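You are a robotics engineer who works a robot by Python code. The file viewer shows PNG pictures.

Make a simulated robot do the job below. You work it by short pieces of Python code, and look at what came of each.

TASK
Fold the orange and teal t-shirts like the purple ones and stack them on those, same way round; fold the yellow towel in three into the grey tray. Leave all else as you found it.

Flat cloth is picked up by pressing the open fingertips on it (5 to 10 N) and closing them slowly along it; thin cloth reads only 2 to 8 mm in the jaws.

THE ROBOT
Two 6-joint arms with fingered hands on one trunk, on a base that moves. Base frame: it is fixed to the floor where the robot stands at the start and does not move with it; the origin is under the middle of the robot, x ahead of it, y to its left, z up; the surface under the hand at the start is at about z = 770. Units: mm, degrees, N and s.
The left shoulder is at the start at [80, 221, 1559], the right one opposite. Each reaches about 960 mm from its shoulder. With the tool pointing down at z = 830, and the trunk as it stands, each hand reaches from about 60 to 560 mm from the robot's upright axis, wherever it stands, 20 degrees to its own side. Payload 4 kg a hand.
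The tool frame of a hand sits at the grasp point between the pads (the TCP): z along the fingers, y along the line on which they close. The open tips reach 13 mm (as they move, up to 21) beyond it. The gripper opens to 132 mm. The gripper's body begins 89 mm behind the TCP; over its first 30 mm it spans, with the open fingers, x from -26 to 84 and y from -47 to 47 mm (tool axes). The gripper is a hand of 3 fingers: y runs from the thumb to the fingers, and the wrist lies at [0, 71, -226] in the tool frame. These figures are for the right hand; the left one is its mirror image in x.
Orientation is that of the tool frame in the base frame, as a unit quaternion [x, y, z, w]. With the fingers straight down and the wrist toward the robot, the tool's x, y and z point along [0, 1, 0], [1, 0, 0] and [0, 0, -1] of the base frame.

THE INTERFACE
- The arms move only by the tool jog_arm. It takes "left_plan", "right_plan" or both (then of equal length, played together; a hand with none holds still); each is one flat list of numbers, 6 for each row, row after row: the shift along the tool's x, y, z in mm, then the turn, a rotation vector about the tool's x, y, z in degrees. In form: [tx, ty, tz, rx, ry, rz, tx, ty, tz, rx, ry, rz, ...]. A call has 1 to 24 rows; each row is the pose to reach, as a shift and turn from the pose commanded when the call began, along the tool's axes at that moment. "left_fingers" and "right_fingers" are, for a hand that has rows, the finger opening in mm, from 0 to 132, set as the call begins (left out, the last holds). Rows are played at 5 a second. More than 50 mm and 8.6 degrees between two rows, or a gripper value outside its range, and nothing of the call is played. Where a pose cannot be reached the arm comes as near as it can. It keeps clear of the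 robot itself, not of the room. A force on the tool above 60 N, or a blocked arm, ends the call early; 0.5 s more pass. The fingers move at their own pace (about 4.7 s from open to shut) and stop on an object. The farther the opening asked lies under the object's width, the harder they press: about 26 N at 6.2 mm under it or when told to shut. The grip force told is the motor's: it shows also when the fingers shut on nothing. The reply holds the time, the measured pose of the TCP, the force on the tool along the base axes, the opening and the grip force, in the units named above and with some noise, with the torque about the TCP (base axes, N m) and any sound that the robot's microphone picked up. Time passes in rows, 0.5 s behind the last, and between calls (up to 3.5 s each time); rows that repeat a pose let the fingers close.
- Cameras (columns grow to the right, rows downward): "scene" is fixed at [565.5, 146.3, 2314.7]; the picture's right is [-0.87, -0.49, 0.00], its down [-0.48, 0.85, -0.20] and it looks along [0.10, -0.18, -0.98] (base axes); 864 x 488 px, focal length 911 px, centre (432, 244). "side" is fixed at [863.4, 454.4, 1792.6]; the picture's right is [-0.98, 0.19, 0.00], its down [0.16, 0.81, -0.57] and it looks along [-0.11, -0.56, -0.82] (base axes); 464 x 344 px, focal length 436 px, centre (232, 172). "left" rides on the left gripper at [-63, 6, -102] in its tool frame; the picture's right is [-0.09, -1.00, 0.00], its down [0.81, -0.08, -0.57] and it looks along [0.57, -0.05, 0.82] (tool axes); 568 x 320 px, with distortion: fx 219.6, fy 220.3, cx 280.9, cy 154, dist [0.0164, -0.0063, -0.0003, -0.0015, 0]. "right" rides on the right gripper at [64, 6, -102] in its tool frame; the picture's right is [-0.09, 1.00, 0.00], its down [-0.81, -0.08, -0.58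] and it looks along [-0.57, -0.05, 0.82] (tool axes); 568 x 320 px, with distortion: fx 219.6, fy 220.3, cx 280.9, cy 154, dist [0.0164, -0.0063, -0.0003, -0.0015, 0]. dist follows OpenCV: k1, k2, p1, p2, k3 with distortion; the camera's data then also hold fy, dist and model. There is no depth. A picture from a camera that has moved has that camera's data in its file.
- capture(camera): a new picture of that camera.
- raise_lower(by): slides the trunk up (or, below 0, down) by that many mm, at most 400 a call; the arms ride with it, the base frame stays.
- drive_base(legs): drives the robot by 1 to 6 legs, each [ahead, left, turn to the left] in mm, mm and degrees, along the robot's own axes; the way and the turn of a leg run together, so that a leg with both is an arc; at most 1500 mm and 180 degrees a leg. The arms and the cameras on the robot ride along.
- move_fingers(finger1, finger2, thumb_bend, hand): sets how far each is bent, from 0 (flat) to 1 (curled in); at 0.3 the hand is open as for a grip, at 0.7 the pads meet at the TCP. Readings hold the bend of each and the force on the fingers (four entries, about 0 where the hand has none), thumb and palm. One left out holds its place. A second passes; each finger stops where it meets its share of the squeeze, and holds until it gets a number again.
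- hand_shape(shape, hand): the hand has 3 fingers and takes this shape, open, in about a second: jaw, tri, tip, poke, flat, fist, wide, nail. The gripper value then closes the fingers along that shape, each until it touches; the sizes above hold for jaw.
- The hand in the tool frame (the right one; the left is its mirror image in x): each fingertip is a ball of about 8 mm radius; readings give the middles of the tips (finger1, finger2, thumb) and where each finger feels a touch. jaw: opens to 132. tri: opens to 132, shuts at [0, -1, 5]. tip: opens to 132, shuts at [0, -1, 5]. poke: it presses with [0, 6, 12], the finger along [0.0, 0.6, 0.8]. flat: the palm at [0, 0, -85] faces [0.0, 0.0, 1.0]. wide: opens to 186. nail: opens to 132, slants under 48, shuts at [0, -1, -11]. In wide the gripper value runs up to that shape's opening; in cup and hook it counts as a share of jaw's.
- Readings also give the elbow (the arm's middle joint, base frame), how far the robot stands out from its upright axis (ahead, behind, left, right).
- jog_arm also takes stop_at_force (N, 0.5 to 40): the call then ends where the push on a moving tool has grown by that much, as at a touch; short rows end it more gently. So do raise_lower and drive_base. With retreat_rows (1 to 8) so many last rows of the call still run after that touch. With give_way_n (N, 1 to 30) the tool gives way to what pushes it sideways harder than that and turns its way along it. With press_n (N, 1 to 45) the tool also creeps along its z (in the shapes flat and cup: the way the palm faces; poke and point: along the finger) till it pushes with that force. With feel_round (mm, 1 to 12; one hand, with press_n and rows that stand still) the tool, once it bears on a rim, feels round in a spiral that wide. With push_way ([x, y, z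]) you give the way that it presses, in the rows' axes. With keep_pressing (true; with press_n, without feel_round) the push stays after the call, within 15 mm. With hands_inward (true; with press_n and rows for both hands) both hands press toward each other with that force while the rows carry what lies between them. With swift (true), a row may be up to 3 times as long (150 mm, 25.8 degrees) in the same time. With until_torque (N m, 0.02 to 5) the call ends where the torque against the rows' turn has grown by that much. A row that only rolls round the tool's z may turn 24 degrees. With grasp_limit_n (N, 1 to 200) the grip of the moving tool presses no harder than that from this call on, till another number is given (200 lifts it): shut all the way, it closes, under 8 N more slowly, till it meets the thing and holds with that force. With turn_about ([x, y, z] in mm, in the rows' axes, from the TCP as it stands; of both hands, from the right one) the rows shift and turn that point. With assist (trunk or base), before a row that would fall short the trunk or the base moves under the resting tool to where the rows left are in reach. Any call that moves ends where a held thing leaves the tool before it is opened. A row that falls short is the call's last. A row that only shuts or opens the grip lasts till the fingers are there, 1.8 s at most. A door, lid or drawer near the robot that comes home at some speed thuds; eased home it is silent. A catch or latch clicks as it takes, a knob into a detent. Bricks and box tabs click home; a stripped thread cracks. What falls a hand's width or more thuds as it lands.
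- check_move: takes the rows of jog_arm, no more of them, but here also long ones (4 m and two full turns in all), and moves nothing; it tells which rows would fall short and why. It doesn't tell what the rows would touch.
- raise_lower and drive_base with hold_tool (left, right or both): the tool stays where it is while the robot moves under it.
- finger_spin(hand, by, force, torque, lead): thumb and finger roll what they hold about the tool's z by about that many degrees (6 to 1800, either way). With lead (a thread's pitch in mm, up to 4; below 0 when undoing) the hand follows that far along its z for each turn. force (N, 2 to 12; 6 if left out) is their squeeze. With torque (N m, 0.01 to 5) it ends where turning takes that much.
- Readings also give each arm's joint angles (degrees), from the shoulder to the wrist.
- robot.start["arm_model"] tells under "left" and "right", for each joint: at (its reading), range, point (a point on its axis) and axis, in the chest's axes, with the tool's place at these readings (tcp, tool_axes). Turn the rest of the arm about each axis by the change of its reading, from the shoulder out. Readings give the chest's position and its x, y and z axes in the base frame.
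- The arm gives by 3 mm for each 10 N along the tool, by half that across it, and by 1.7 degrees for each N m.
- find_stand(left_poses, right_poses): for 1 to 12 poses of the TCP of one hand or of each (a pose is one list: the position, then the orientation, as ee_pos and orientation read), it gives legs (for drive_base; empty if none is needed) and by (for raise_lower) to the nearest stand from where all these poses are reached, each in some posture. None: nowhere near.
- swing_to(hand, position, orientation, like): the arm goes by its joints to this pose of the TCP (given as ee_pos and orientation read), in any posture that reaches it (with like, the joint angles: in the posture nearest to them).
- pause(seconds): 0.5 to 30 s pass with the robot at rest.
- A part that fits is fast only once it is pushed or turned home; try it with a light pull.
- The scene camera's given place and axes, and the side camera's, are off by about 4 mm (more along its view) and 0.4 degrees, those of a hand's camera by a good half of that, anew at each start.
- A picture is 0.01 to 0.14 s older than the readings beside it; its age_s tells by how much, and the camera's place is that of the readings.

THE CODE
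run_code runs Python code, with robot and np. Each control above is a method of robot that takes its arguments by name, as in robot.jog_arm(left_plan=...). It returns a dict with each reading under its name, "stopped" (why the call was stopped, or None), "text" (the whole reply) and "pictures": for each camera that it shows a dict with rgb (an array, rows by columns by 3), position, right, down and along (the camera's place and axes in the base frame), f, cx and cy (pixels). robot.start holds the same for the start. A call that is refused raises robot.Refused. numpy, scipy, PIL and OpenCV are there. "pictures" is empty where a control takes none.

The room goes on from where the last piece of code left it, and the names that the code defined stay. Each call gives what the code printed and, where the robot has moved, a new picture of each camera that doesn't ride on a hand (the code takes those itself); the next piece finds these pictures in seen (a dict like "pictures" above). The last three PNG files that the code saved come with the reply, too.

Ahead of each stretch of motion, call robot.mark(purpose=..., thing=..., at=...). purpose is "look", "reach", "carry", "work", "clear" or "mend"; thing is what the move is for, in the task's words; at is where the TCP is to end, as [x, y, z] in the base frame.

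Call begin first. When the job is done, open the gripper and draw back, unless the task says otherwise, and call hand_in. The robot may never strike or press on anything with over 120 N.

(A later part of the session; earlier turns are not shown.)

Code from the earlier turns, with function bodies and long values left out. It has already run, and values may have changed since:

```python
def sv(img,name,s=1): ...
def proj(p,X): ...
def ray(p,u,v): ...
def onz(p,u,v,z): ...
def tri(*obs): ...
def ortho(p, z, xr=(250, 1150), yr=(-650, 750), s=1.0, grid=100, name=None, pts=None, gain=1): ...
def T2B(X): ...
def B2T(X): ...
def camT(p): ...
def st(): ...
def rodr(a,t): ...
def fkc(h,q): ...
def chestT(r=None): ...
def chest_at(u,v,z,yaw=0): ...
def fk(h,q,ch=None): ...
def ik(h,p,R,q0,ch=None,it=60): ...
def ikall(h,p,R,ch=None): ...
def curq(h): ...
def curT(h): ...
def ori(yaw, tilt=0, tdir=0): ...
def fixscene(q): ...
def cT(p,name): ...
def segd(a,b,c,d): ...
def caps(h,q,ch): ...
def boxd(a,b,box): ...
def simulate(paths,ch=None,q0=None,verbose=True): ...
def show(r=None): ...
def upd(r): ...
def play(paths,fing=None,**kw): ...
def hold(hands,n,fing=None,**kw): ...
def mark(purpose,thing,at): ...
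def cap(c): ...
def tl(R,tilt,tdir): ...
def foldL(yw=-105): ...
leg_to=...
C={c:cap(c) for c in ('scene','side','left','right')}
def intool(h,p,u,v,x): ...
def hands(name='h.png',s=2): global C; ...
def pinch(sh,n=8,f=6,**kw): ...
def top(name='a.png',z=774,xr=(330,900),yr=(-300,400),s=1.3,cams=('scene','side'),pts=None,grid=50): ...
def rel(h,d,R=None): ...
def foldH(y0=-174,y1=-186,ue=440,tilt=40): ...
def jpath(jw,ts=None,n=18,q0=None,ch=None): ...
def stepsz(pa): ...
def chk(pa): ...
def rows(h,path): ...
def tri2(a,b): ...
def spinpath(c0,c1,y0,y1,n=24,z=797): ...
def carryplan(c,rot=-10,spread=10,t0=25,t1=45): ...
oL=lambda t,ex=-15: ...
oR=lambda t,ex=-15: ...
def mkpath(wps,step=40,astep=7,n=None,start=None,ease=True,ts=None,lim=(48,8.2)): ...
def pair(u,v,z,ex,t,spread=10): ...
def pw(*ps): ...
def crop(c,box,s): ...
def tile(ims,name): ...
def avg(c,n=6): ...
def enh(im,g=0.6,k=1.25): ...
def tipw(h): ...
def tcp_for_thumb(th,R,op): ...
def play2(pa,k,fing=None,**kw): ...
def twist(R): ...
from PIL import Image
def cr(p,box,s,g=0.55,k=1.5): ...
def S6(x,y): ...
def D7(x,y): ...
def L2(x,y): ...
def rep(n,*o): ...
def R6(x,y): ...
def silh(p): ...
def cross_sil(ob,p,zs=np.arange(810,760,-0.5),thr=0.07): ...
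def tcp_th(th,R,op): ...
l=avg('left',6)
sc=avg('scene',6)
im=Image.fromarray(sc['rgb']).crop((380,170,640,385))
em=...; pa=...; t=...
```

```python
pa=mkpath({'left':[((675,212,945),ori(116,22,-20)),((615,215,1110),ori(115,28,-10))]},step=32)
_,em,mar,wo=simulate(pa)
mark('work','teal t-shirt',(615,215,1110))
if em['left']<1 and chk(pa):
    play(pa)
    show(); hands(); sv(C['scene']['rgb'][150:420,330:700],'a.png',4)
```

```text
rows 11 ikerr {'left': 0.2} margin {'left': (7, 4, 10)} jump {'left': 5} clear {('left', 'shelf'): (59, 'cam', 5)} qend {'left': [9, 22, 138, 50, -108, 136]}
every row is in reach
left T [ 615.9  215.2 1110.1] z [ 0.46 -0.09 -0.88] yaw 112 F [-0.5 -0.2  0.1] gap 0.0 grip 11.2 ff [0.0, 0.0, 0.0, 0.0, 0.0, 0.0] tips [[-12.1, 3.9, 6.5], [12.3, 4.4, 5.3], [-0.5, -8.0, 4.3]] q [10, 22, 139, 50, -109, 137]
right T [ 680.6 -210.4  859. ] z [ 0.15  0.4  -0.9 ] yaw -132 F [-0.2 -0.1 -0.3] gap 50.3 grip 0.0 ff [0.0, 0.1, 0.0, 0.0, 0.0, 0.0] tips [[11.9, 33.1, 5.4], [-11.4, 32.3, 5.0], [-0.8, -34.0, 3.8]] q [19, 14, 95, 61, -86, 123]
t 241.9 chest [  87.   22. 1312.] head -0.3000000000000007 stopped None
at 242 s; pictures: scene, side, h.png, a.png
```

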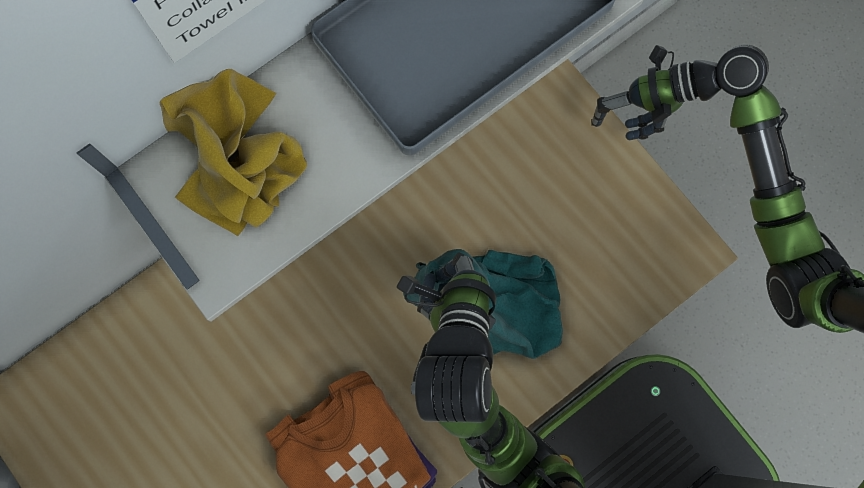

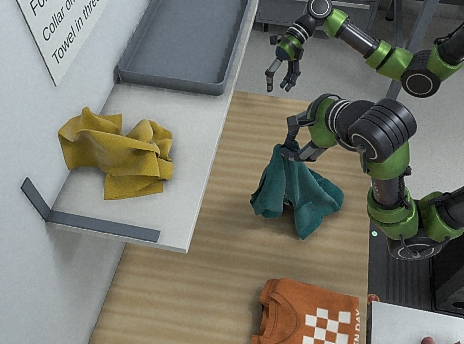

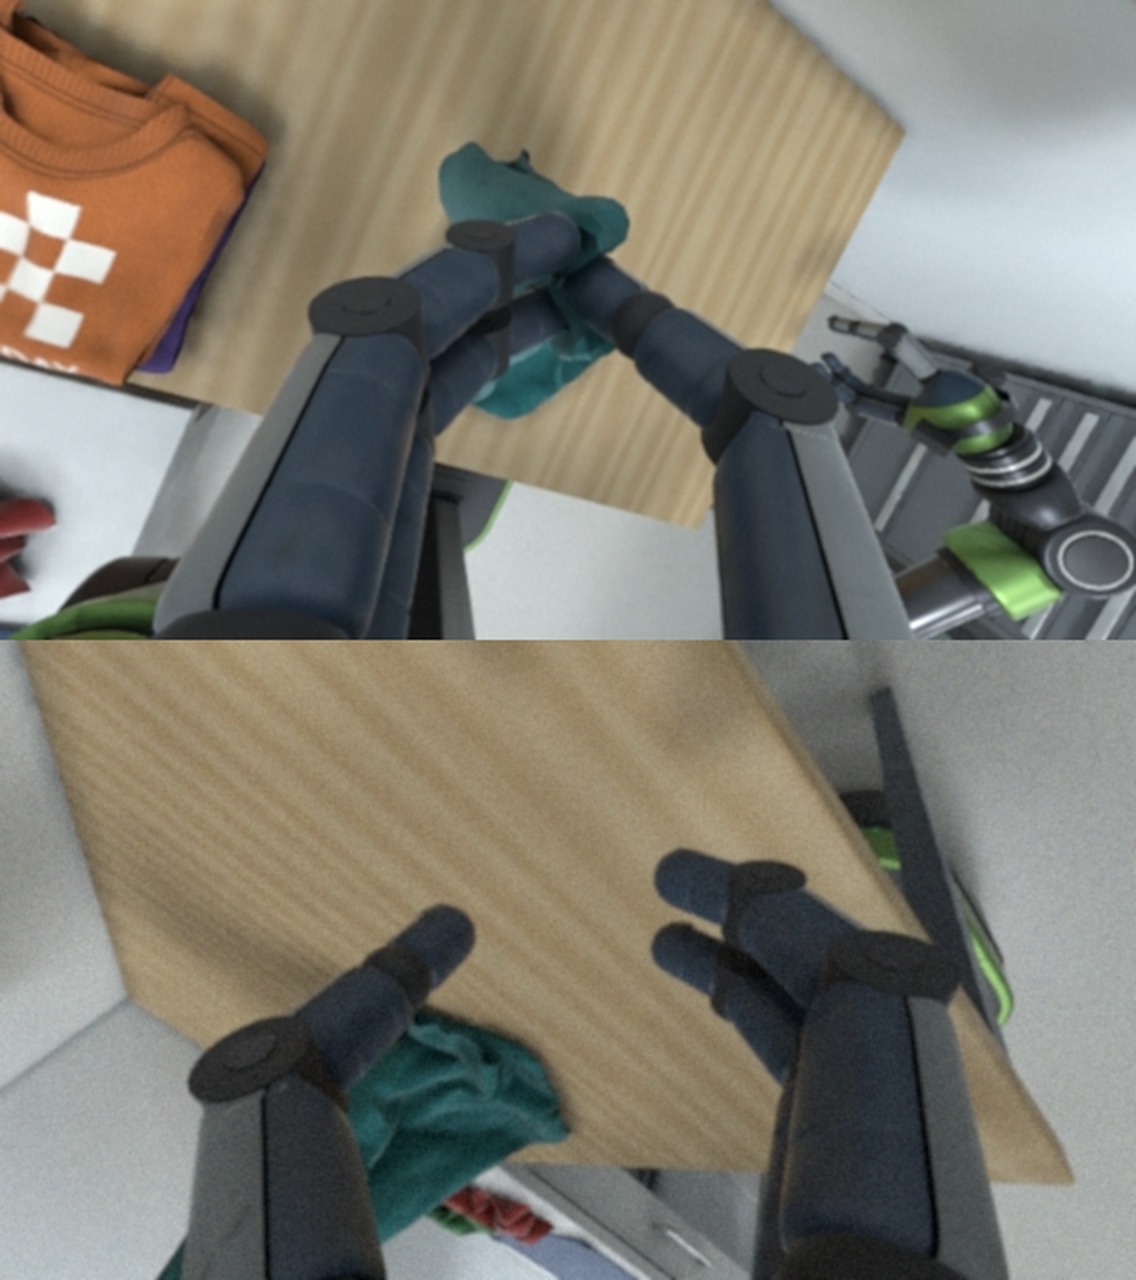

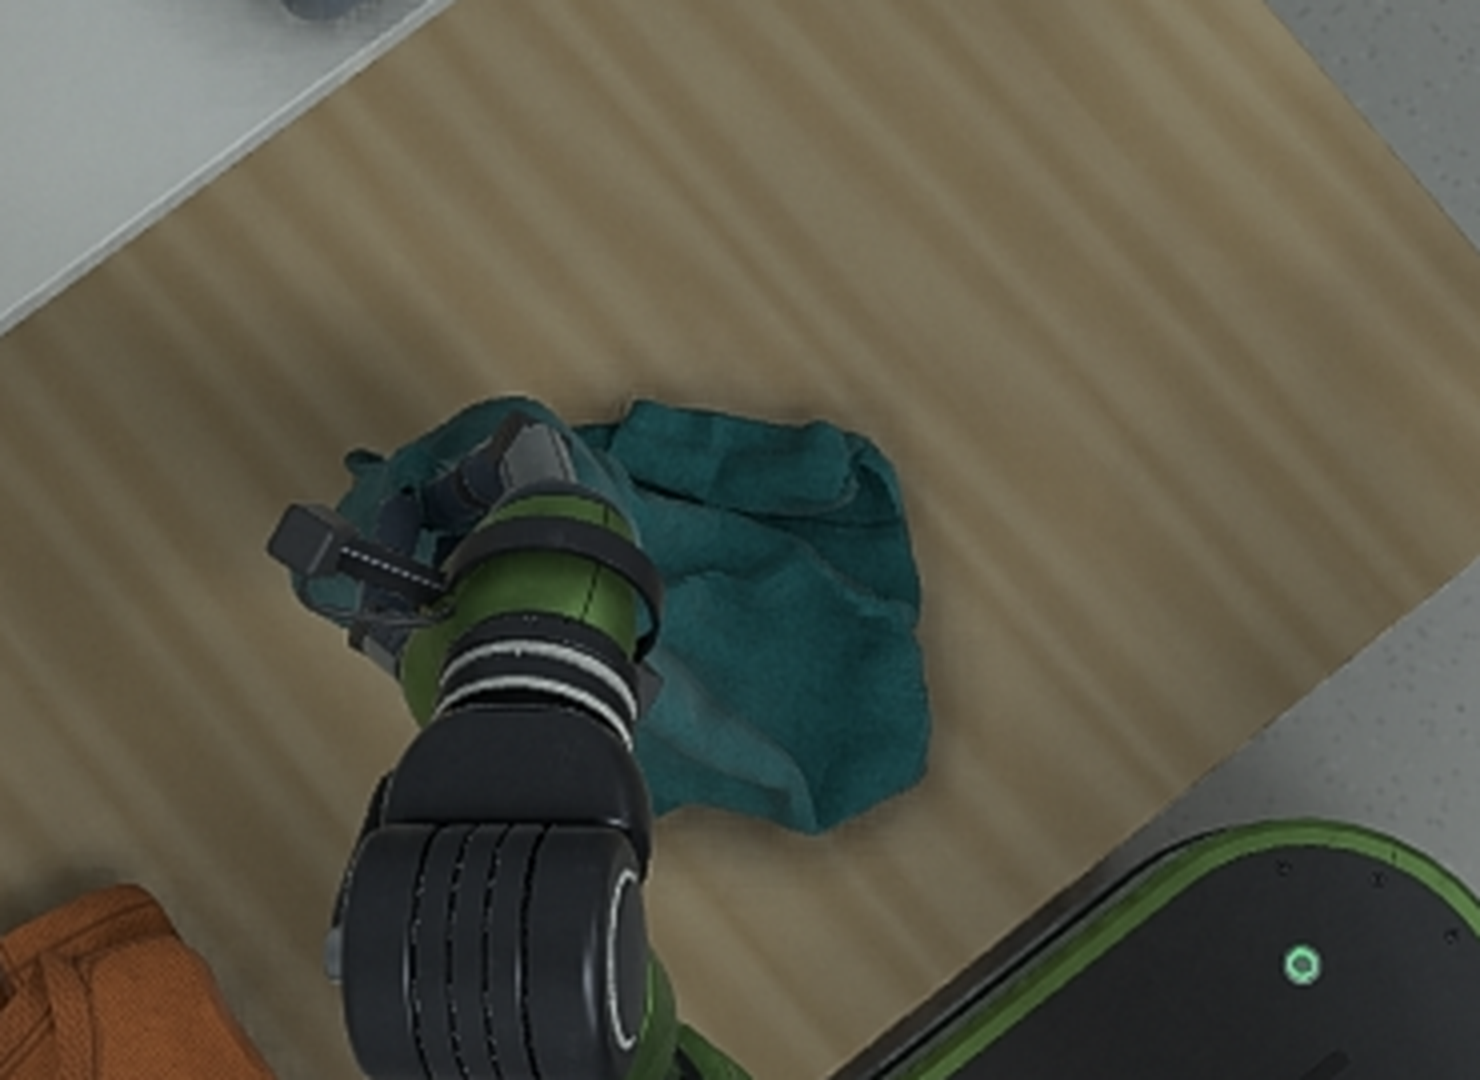

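```python
l=avg('left',6); sc=avg('scene',6); sd=avg('side',8); r=avg('right',8)
a=enh(Image.fromarray(sd['rgb']).crop((240,130,355,250)).resize((115*8,120*8),Image.BICUBIC),0.6,1.6)
b=enh(Image.fromarray(l['rgb']).crop((205,50,325,170)).resize((120*8,120*8),Image.BICUBIC),0.6,1.6)
tile([a,b],'a.png')
print(tri((sc,330+352/4,150+458/4),(l,526/2,153/2)))
```

```text
(array([692.7, 195.7, 854.9]), [1.5, 1.5])
at 243 s; pictures: a.png
```

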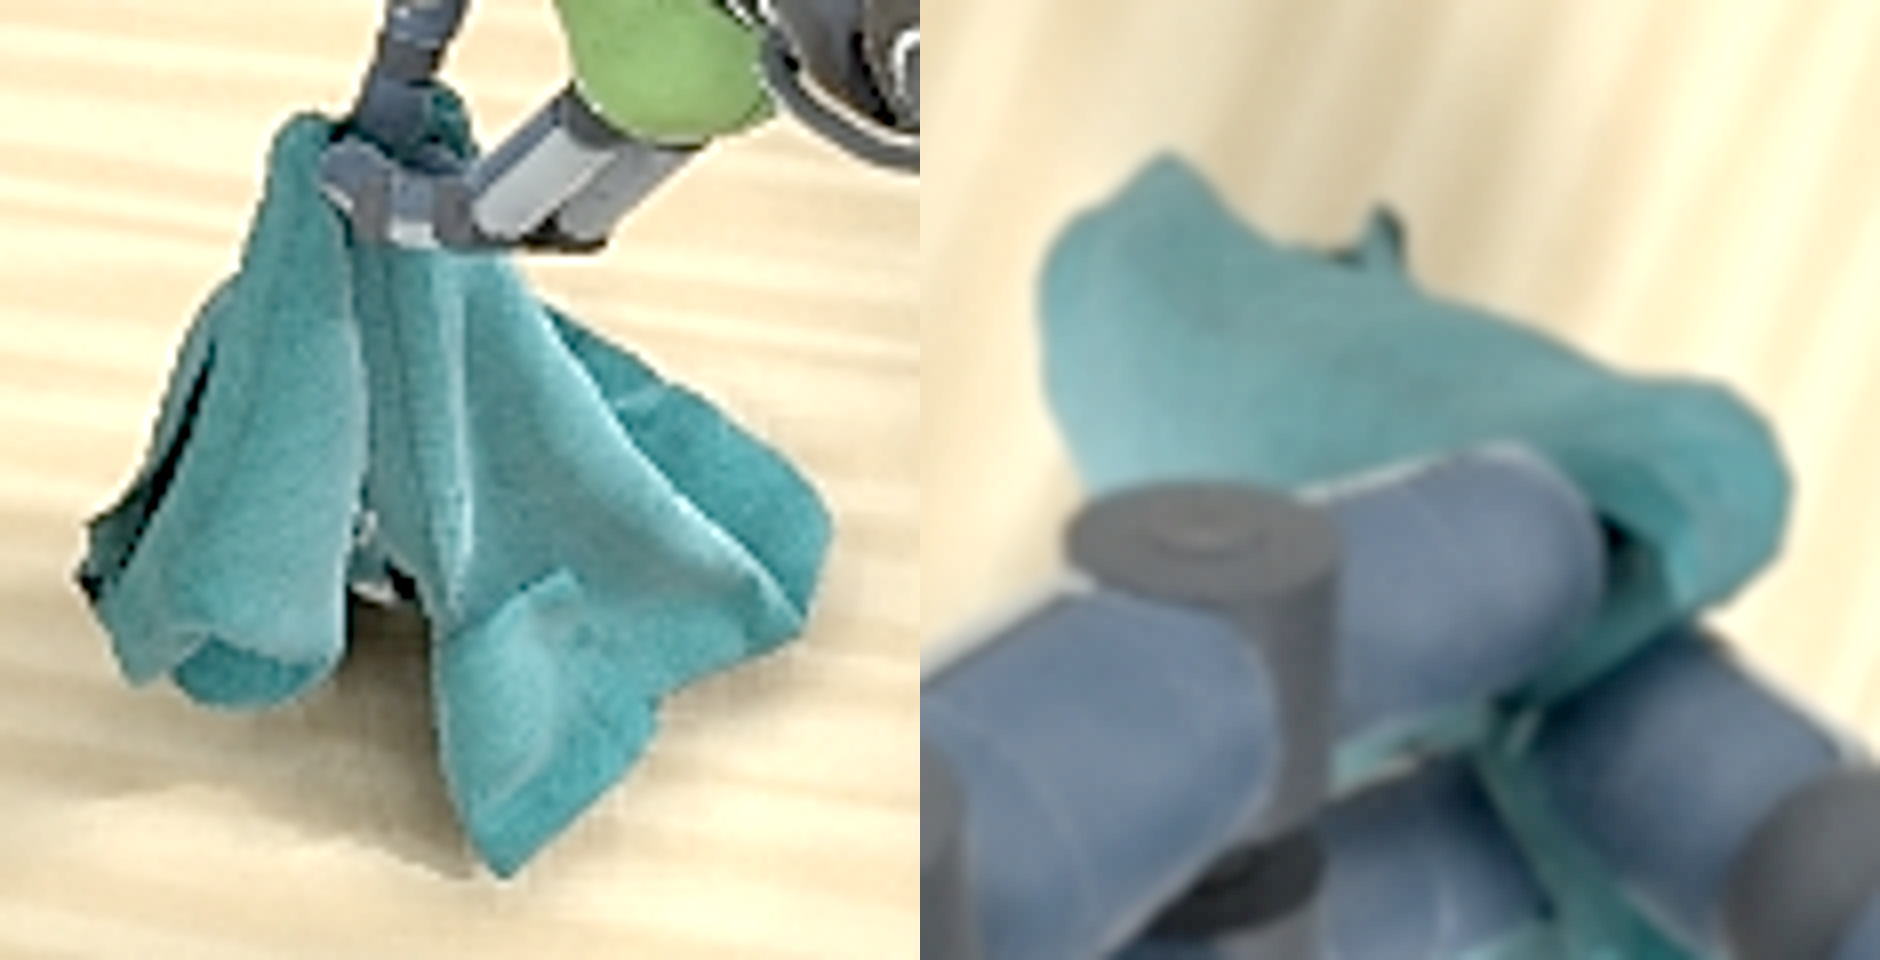

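```python
def camat(h,p,R):
    sg=1 if h=='right' else -1; c=dict(C[h]); p0,R0=curT(h); M=R@R0.T
    c['position']=p+M@(C[h]['position']-p0)
    for k in('right','down','along'): c[k]=M@C[h][k]
    return c
C['left']=l;C['right']=r
X=np.array([[693,196,855],[670,240,860],[650,215,1000],[660,170,800]])
for p,R in [((730,20,850),ori(-110,55,95)),((730,30,850),ori(-100,65,100)),((740,40,850),ori(-125,60,100)),((730,30,850),ori(-170,60,100)),((730,30,850),ori(-90,60,90))]:
    c=camat('right',np.array(p,float),R); q,e=ik('right',np.array(p,float),R,curq('right'))
    print(p,c['position'].round(),proj(c,X).round().tolist(),q.round(),round(e))
```

```text
(730, 20, 850) [794. -77. 883.] [[217.0, 130.0], [215.0, 138.0], [146.0, 224.0], [271.0, 126.0]] [  0.  31.  52.  94. -80. 102.] 0
(730, 30, 850) [805. -63. 869.] [[227.0, 103.0], [224.0, 108.0], [146.0, 183.0], [283.0, 108.0]] [  0.  47.  15. 103. -94.  81.] 4
(740, 40, 850) [800. -65. 859.] [[250.0, 136.0], [250.0, 141.0], [212.0, 235.0], [301.0, 118.0]] [ -1.  34.  45.  94. -72. 116.] 0
(730, 30, 850) [746. -90. 846.] [[293.0, 140.0], [303.0, 142.0], [326.0, 236.0], [320.0, 92.0]] [ -3.  25.  68.  61. -58. 172.] 23
(730, 30, 850) [794. -62. 897.] [[211.0, 111.0], [203.0, 117.0], [89.0, 177.0], [265.0, 129.0]] [  0.  36.  39. 100. -93.  75.] 0
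at 243 s; pictures: none, as the robot has not moved
```

```python
R1=ori(-142,52,100)
pa=mkpath({'right':[((722,-90,862),ori(-138,40,88)),((735,45,852),R1)]},step=34)
_,em,mar,wo=simulate(pa)
mark('reach','teal t-shirt',(695,190,850))
if em['right']<1 and chk(pa):
    play(pa,fing={'right':70})
    show(); hands(); r=avg('right',10); sc=avg('scene',5); l=avg('left',5); sd=avg('side',6)
    enh(Image.fromarray(r['rgb']).crop((160,40,420,300)).resize((260*5,260*5),Image.BICUBIC),0.55,1.6).save('a.png')
```

```text
rows 10 ikerr {'right': 0.2} margin {'right': (28, 5, 8)} jump {'right': 4} clear {} qend {'right': [-4, 27, 64, 74, -62, 144]}
every row is in reach
left T [ 616.1  215.5 1109.9] z [ 0.46 -0.09 -0.88] yaw 112 F [-0.6 -0.3 -0.4] gap 0.0 grip 11.8 ff [0.0, 0.0, 0.1, 0.0, 0.1, 0.0] tips [[-12.1, 3.9, 6.5], [12.3, 4.4, 5.3], [-0.5, -8.0, 4.3]] q [10, 22, 139, 50, -109, 137]
right T [734.5  44.5 852.5] z [-0.14  0.78 -0.62] yaw -152 F [-0.6 -0.5  0.3] gap 69.4 grip 0.1 ff [0.0, 0.1, 0.0, 0.1, 0.1, 0.0] tips [[11.8, 42.9, 4.9], [-12.0, 42.1, 5.3], [-0.8, -44.3, 2.3]] q [-4, 26, 66, 74, -62, 145]
t 246.2 chest [  87.   23. 1312.] head -0.3000000000000007 stopped None
at 246 s; pictures: scene, side, h.png, a.png
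```

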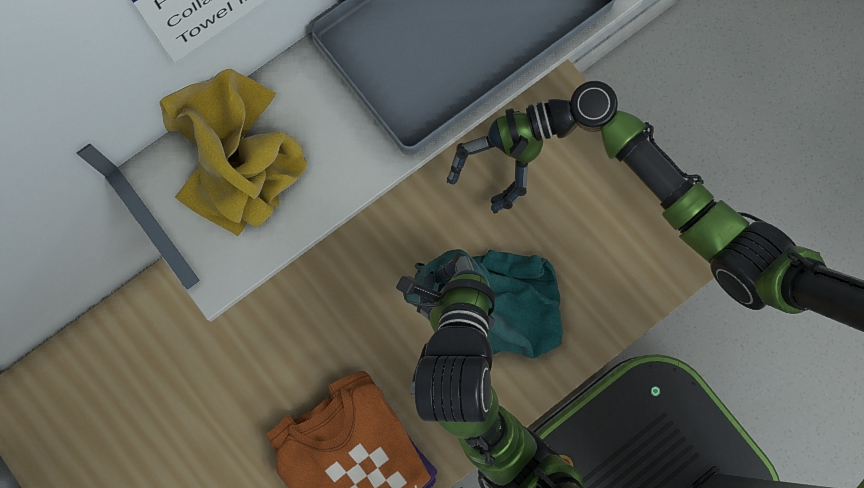

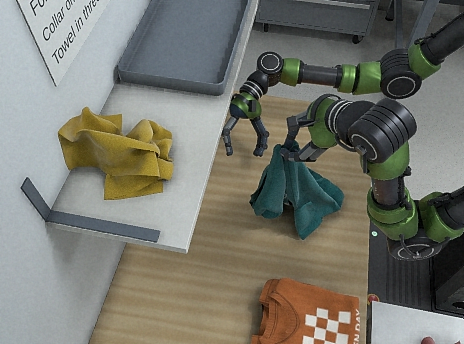

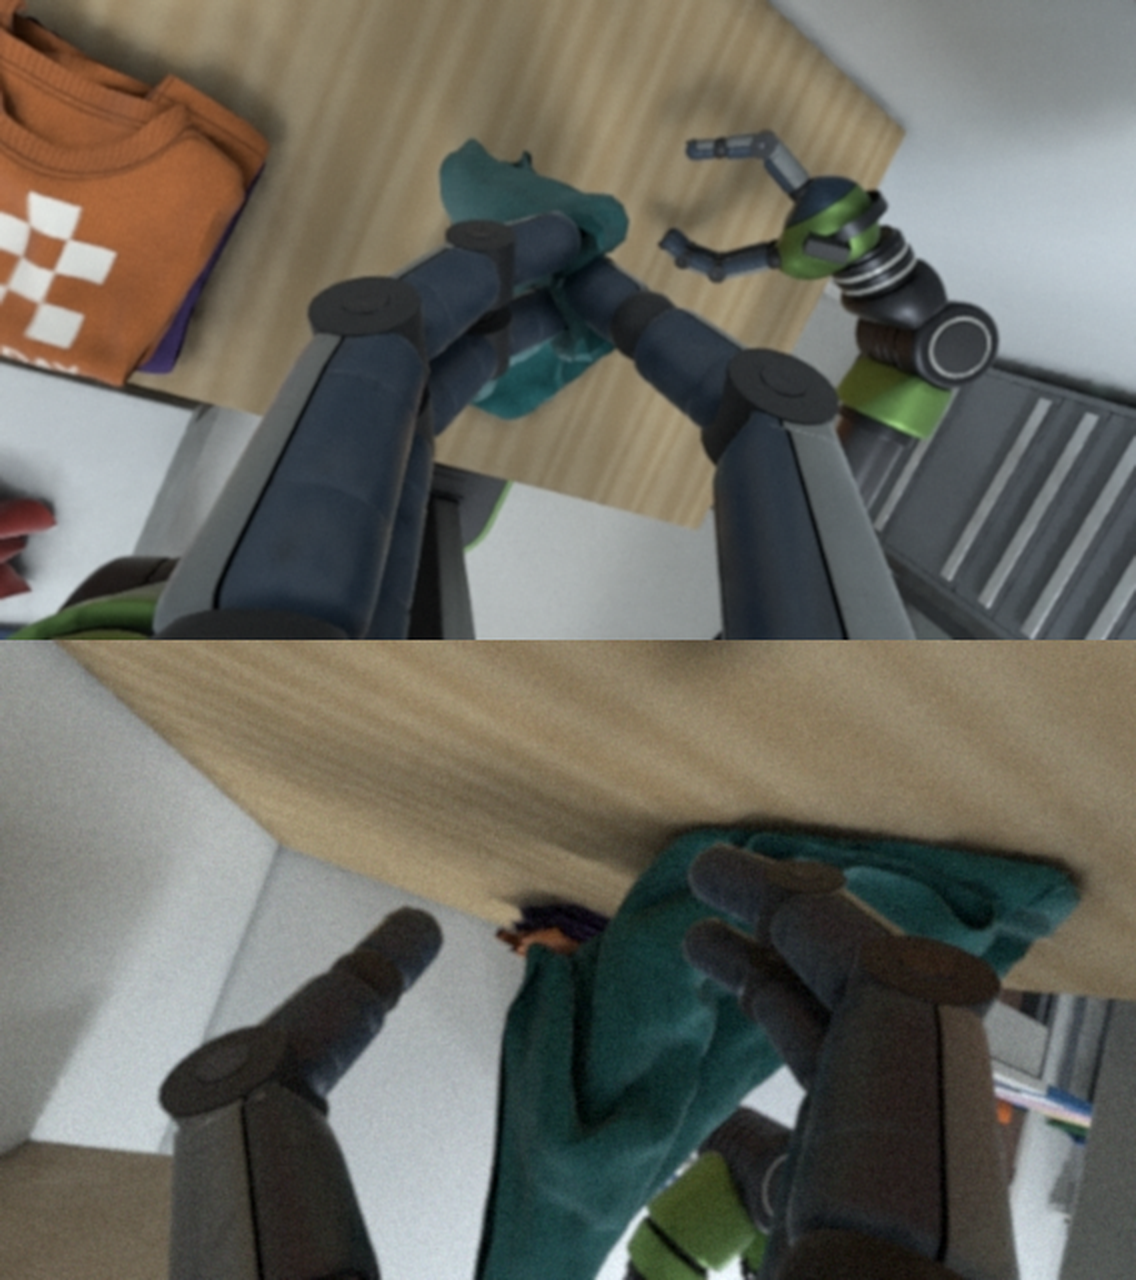

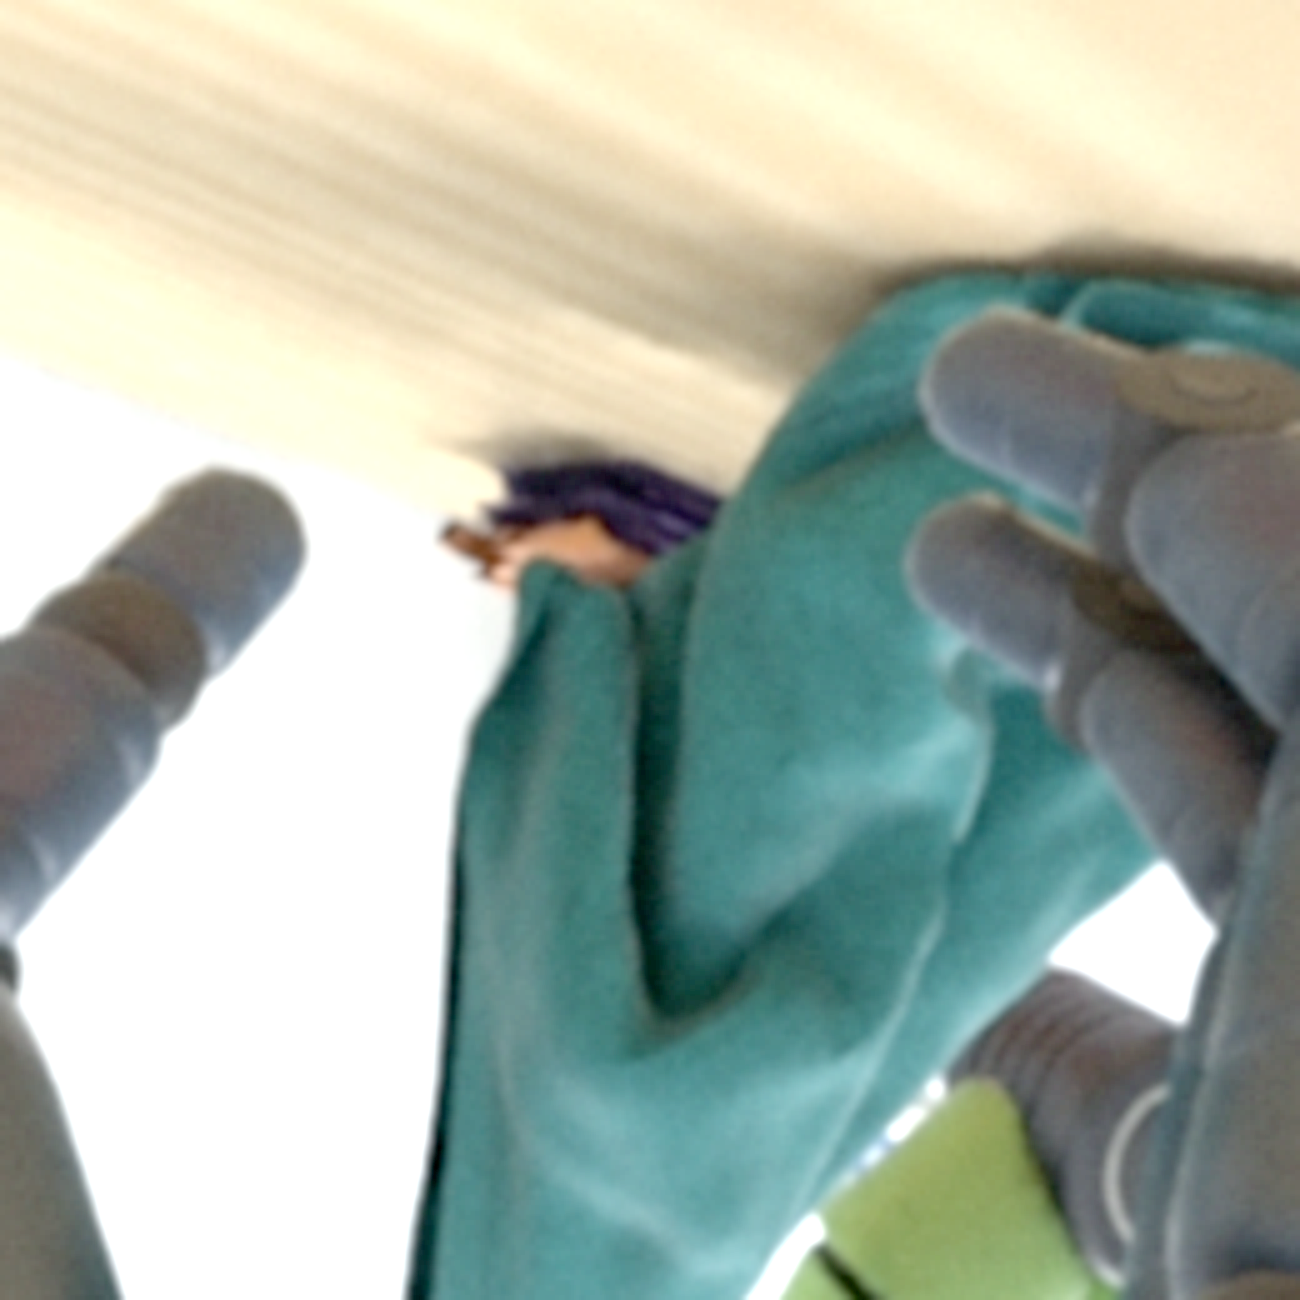

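```python
sd=avg('side',16)
a=enh(Image.fromarray(sd['rgb']).crop((244,165,304,228)).resize((60*16,63*16),Image.BICUBIC),0.7,2.2)
b=enh(Image.fromarray(r['rgb']).crop((240,100,360,226)).resize((120*8,126*8),Image.BICUBIC),0.6,2.2)
tile([a,b],'a.png')
g=curT('left')[0]
def D8(x,y): return (sd,240+x/8-.44,130+y/8-.44)
def R5(x,y): return (r,160+x/5-.4,40+y/5-.4)
A=np.array([692.7,195.7,854.9])
print('A side',(proj(sd,A)-[240,130])*8,'right',(proj(r,A)-[160,40])*5)
B=rep('B',D8(130,685),(l,473/2,142/2)); print((proj(r,B)-[160,40])*5)
for n,pt in [('tip',(540,565)),('kink',(472,735)),('sh',(622,595))]:
    for v in (160,180,200,220,240):
        d=ray(*R5(*pt)); X=r['position']+d*(v-r['position'][1])/d[1]
        print(n,X.round(),((proj(sd,X)-[240,130])*8).round(),(proj(l,X)*2).round(),((proj(sc,X)-[330,150])*4).round())
```

```text
A side [ 70.18648465 568.55665284] right [511.16593766 577.08671402]
B [672.5 239.8 872.4] [5.2, 5.2] dist 245.0
[507.11501327 648.12607518]
tip [700. 160. 852.] [ 69. 475.] [567. 169.] [407. 393.]
tip [693. 180. 851.] [ 79. 534.] [542. 165.] [379. 437.]
tip [686. 200. 849.] [ 89. 594.] [517. 161.] [351. 480.]
tip [679. 220. 847.] [100. 655.] [491. 157.] [322. 523.]
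tip [671. 240. 846.] [111. 717.] [464. 152.] [294. 567.]
kink [702. 160. 891.] [ 65. 406.] [584. 163.] [404. 368.]
kink [696. 180. 893.] [ 74. 459.] [559. 157.] [374. 410.]
kink [689. 200. 895.] [ 85. 514.] [532. 152.] [345. 452.]
kink [682. 220. 897.] [ 95. 571.] [504. 146.] [315. 495.]
kink [675. 240. 899.] [106. 628.] [474. 139.] [285. 538.]
sh [679. 160. 852.] [133. 486.] [556. 192.] [438. 433.]
sh [670. 180. 851.] [150. 546.] [531. 190.] [413. 480.]
sh [661. 200. 849.] [167. 608.] [504. 189.] [387. 527.]
sh [652. 220. 848.] [184. 670.] [478. 187.] [362. 574.]
sh [643. 240. 846.] [201. 734.] [450. 185.] [336. 621.]
at 246 s; pictures: a.png
```

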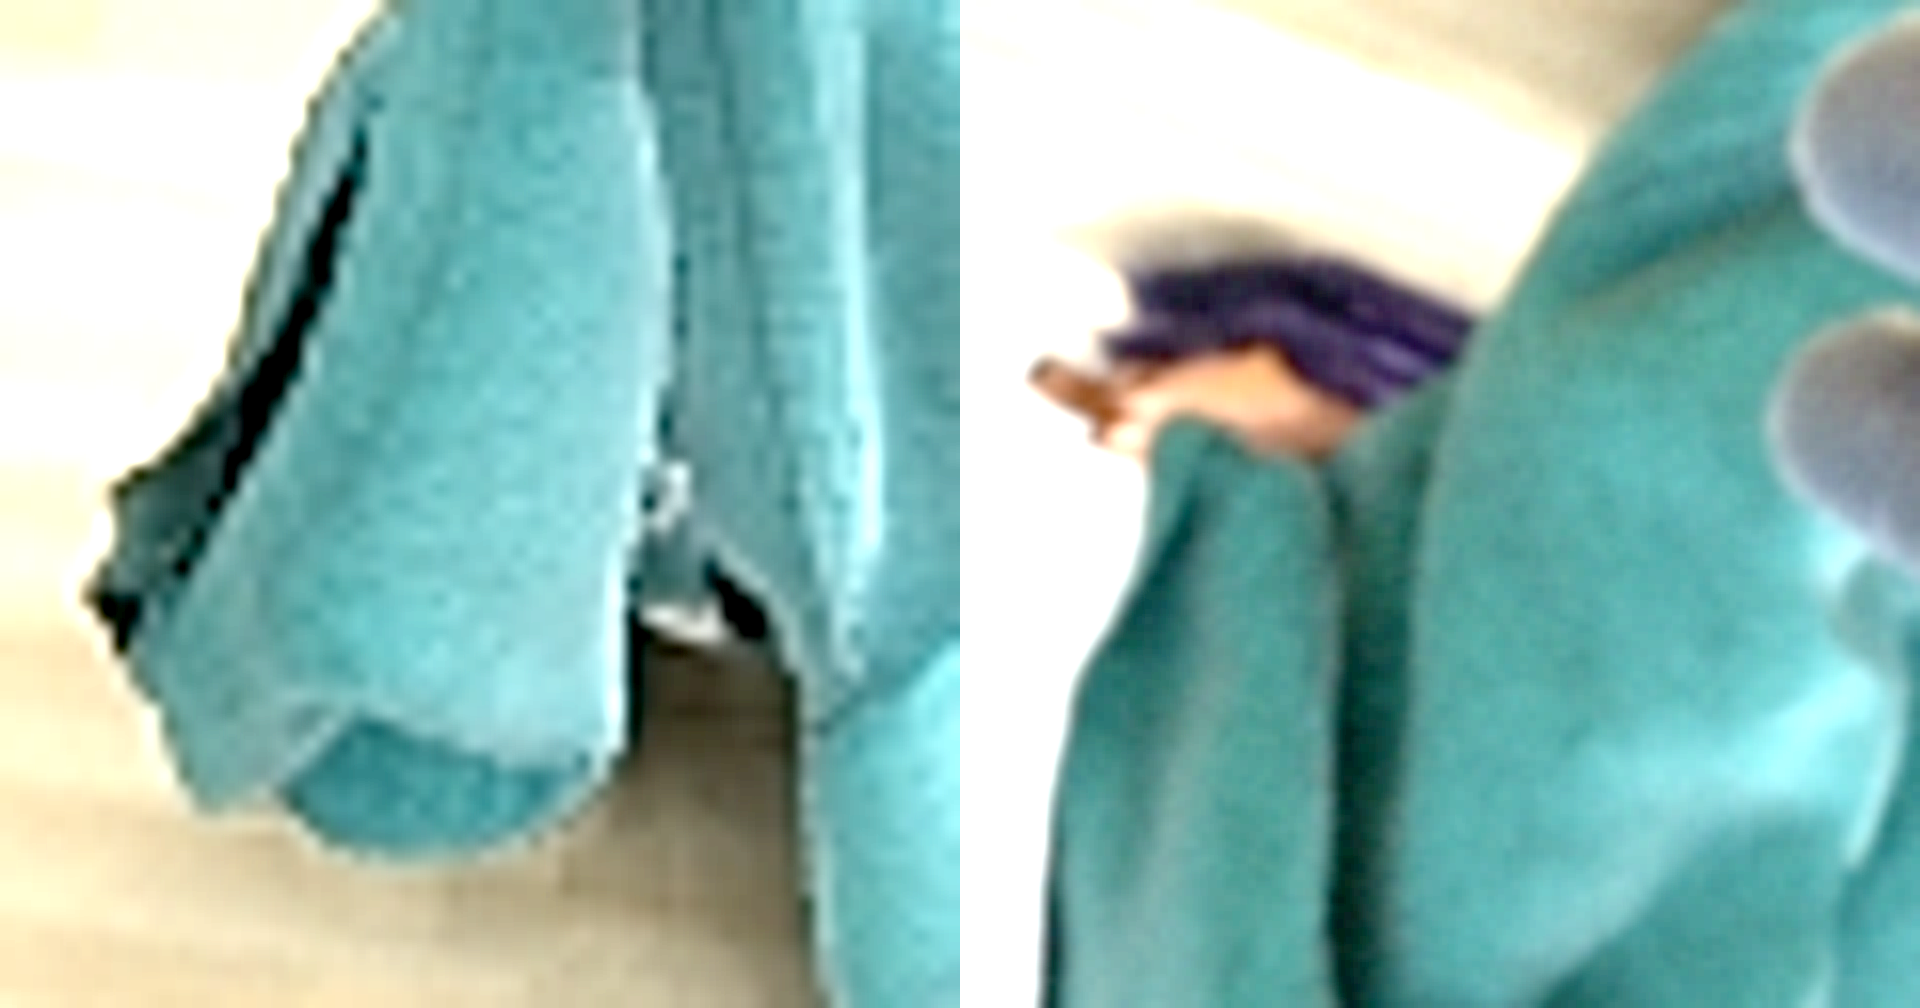

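```python
for u0 in (87,40,0):
  for cz,z in ((1312,900),(1540,1130),(1540,1230)):
    ch=chest_at(u0,24,cz,0); out=[]
    for yaw in (112,140,165):
      for t in (10,30,50):
        qa,ea=ik('left',np.array([335,215,z],float),ori(yaw,t,0),curq('left'),ch)
        qb,eb=ik('right',np.array([335,-110,z],float),ori(-yaw,t,0),curq('right'),ch)
        if ea<1 and eb<1: out.append((yaw,t,qa.round().astype(int).tolist()))
    print(u0,cz,z,out)
```

```text
87 1312 900 []
87 1540 1130 []
87 1540 1230 []
40 1312 900 [(112, 50, [50, -57, 145, 72, -88, 40]), (140, 50, [52, -61, 142, 85, -76, 52])]
40 1540 1130 [(112, 50, [50, -57, 145, 72, -88, 40])]
40 1540 1230 []
0 1312 900 [(112, 50, [27, -51, 143, 69, -68, 53])]
0 1540 1130 [(112, 50, [27, -51, 144, 69, -68, 53])]
0 1540 1230 []
at 246 s; pictures: none, as the robot has not moved
```

```python
for u0 in (-30,-60,-90):
  for cz,z in ((1580,1230),(1580,1160)):
    ch=chest_at(u0,24,cz,0); out=[]
    for yaw in (100,125,150):
      for t in (10,25,40,55):
        qa,ea=ik('left',np.array([345,215,z],float),ori(yaw,t,0),[20,-20,130,60,-90,100],ch)
        qb,eb=ik('right',np.array([345,-110,z],float),ori(-yaw,t,0),[20,-20,130,60,-90,100],ch)
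        if ea<1 and eb<1: out.append((yaw,t,int(qa[2]),int(qb[2]),int(qa[4])))
    print(u0,cz,z,out)
```

```text
-30 1580 1230 []
-30 1580 1160 [(100, 10, 139, 139, -109), (100, 25, 143, 144, -94), (100, 40, 143, 144, -78), (100, 55, 139, 139, -67), (125, 10, 142, 142, -92), (125, 25, 145, 145, -73), (125, 40, 142, 142, -56), (125, 55, 136, 136, -49), (150, 10, 144, 144, -77), (150, 25, 145, 145, -53), (150, 55, 134, 133, -23)]
-60 1580 1230 [(125, 10, 145, 145, -105), (125, 55, 146, 146, -50)]
-60 1580 1160 [(100, 10, 134, 135, -108), (100, 25, 140, 140, -94), (100, 40, 140, 141, -78), (100, 55, 137, 137, -64), (125, 10, 138, 138, -92), (125, 25, 141, 141, -74), (125, 40, 140, 140, -56), (125, 55, 134, 134, -46), (150, 10, 141, 140, -79), (150, 25, 142, 142, -55), (150, 40, 139, 139, -32), (150, 55, 132, 131, -21)]
-90 1580 1230 [(100, 25, 143, 143, -104), (100, 40, 146, 147, -88), (100, 55, 145, 145, -71), (125, 10, 140, 140, -104), (125, 25, 146, 146, -87), (125, 55, 143, 143, -49), (150, 10, 143, 143, -94), (150, 55, 142, 141, -24)]
-90 1580 1160 [(100, 10, 130, 130, -108), (100, 25, 136, 136, -94), (100, 40, 137, 138, -78), (100, 55, 134, 135, -63), (125, 10, 134, 134, -92), (125, 25, 138, 138, -75), (125, 40, 137, 137, -57), (125, 55, 132, 132, -44), (150, 10, 137, 136, -80), (150, 25, 139, 138, -57), (150, 40, 137, 136, -34)]
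at 246 s; pictures: none, as the robot has not moved
```

```python
mark('work','teal t-shirt',(490,215,1360))
upd(robot.drive_base(legs=[leg_to(-40,24,0)]))
upd(robot.raise_lower(by=255))
upd(robot.pause(seconds=1.0))
show(); hands(); r=avg('right',8); sc=avg('scene',4); l=avg('left',4); sd=avg('side',6)
enh(Image.fromarray(r['rgb']).crop((160,0,460,320)).resize((300*4,320*4),Image.BICUBIC),0.55,1.6).save('a.png')
```

```text
left T [ 488.7  214.6 1364.5] z [ 0.46 -0.08 -0.88] yaw 112 F [-0.4 -0.6 -0.6] gap 0.0 grip 11.5 ff [0.0, 0.0, 0.0, 0.1, 0.0, 0.1] tips [[-12.5, 3.7, 5.8], [12.3, 4.4, 5.3], [-0.5, -8.0, 4.3]] q [10, 22, 139, 50, -109, 137]
right T [ 607.6   44.  1106.2] z [-0.14  0.78 -0.62] yaw -152 F [ 0.2 -0.9  0.5] gap 69.4 grip 0.0 ff [0.0, 0.0, 0.1, 0.1, 0.0, 0.1] tips [[11.8, 42.9, 4.9], [-12.0, 42.1, 5.3], [-0.8, -44.3, 2.3]] q [-4, 26, 66, 74, -62, 145]
t 253.1 chest [ -39.   20. 1567.] head 0.0 stopped None
at 254 s; pictures: scene, side, h.png, a.png
```

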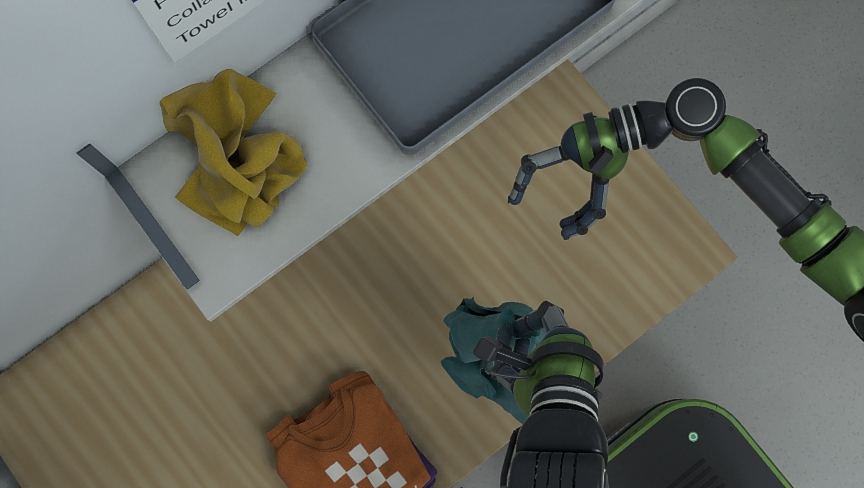

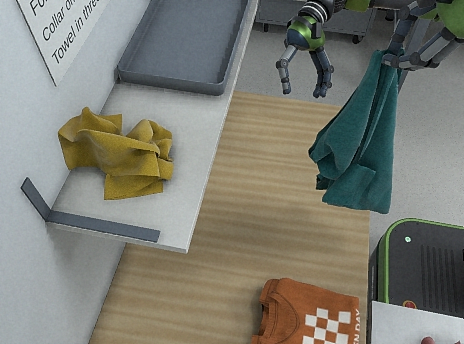

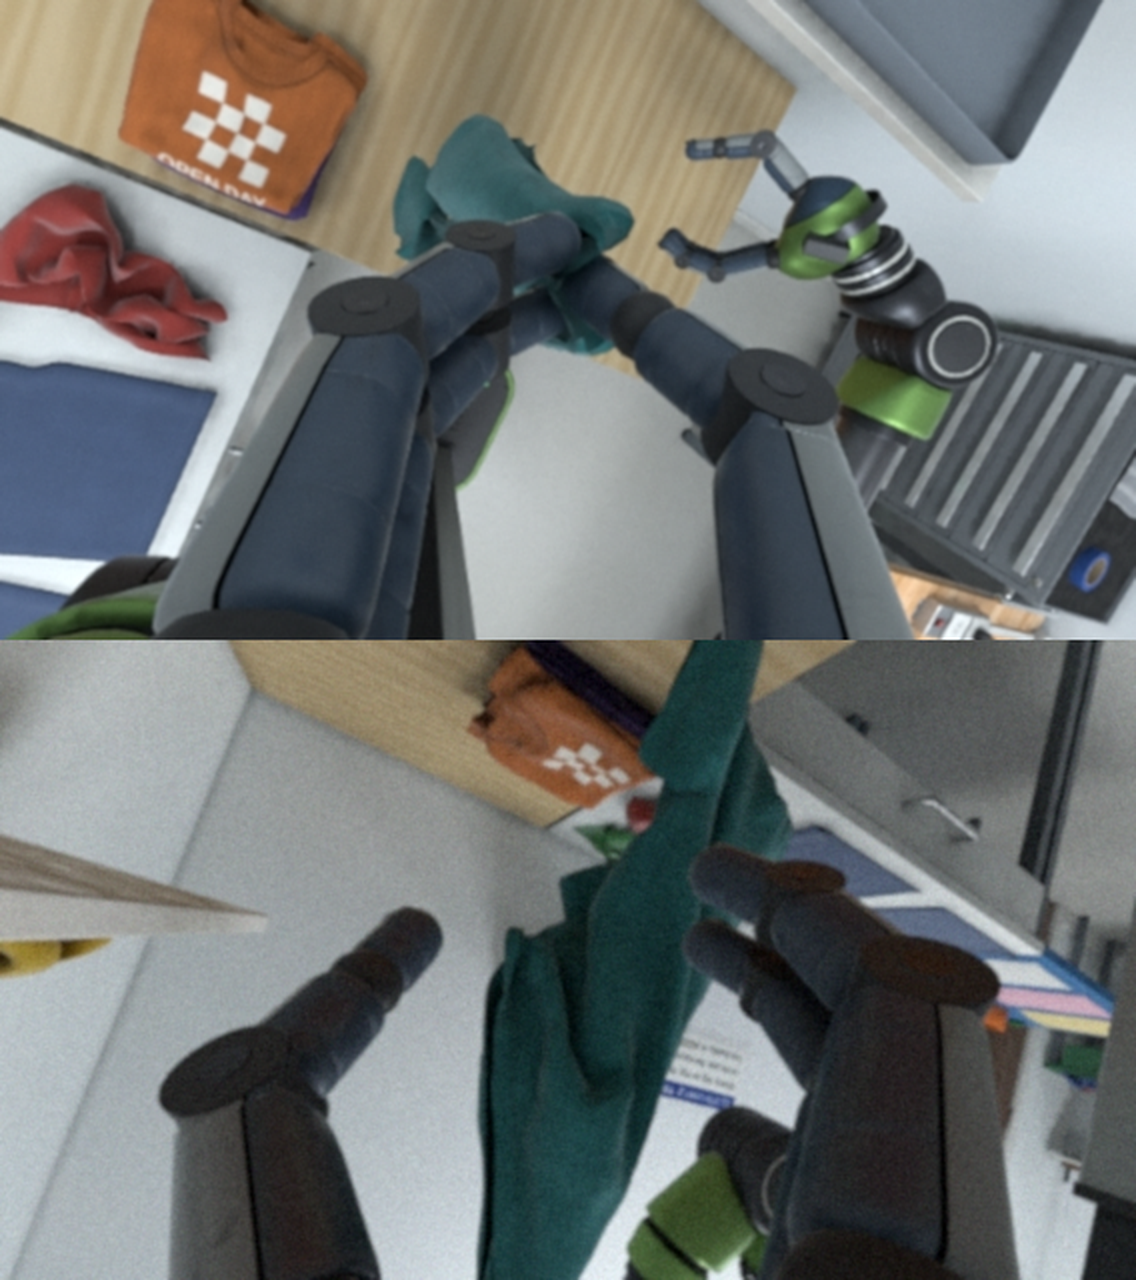

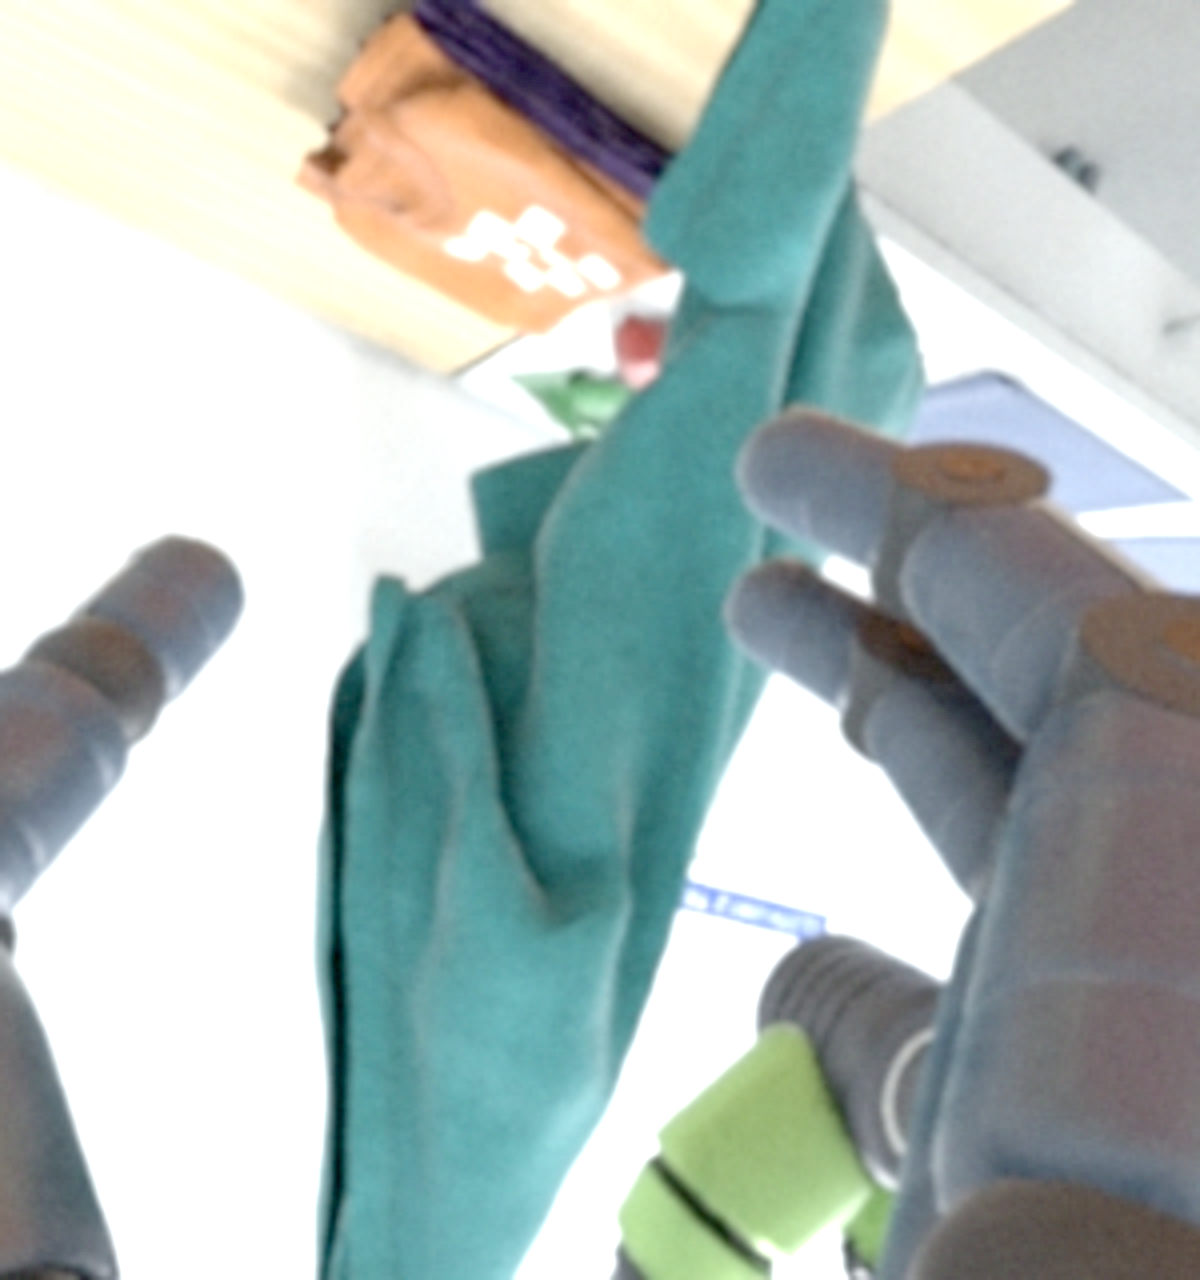

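```python
sd=avg('side',12); sc=avg('scene',8); r=avg('right',14); l=avg('left',6)
a=enh(Image.fromarray(sd['rgb']).crop((300,40,410,220)).resize((110*7,180*7),Image.BICUBIC),0.65,1.9)
b=enh(Image.fromarray(sc['rgb']).crop((435,285,535,411)).resize((1000,1260),Image.BICUBIC),0.6,2.0)
tile([a,b],'a.png')
enh(Image.fromarray(r['rgb']).crop((235,60,345,220)).resize((110*8,160*8),Image.BICUBIC),0.6,2.4).save('b.png')
g=curT('left')[0]
```

```text
at 254 s; pictures: a.png, b.png
```

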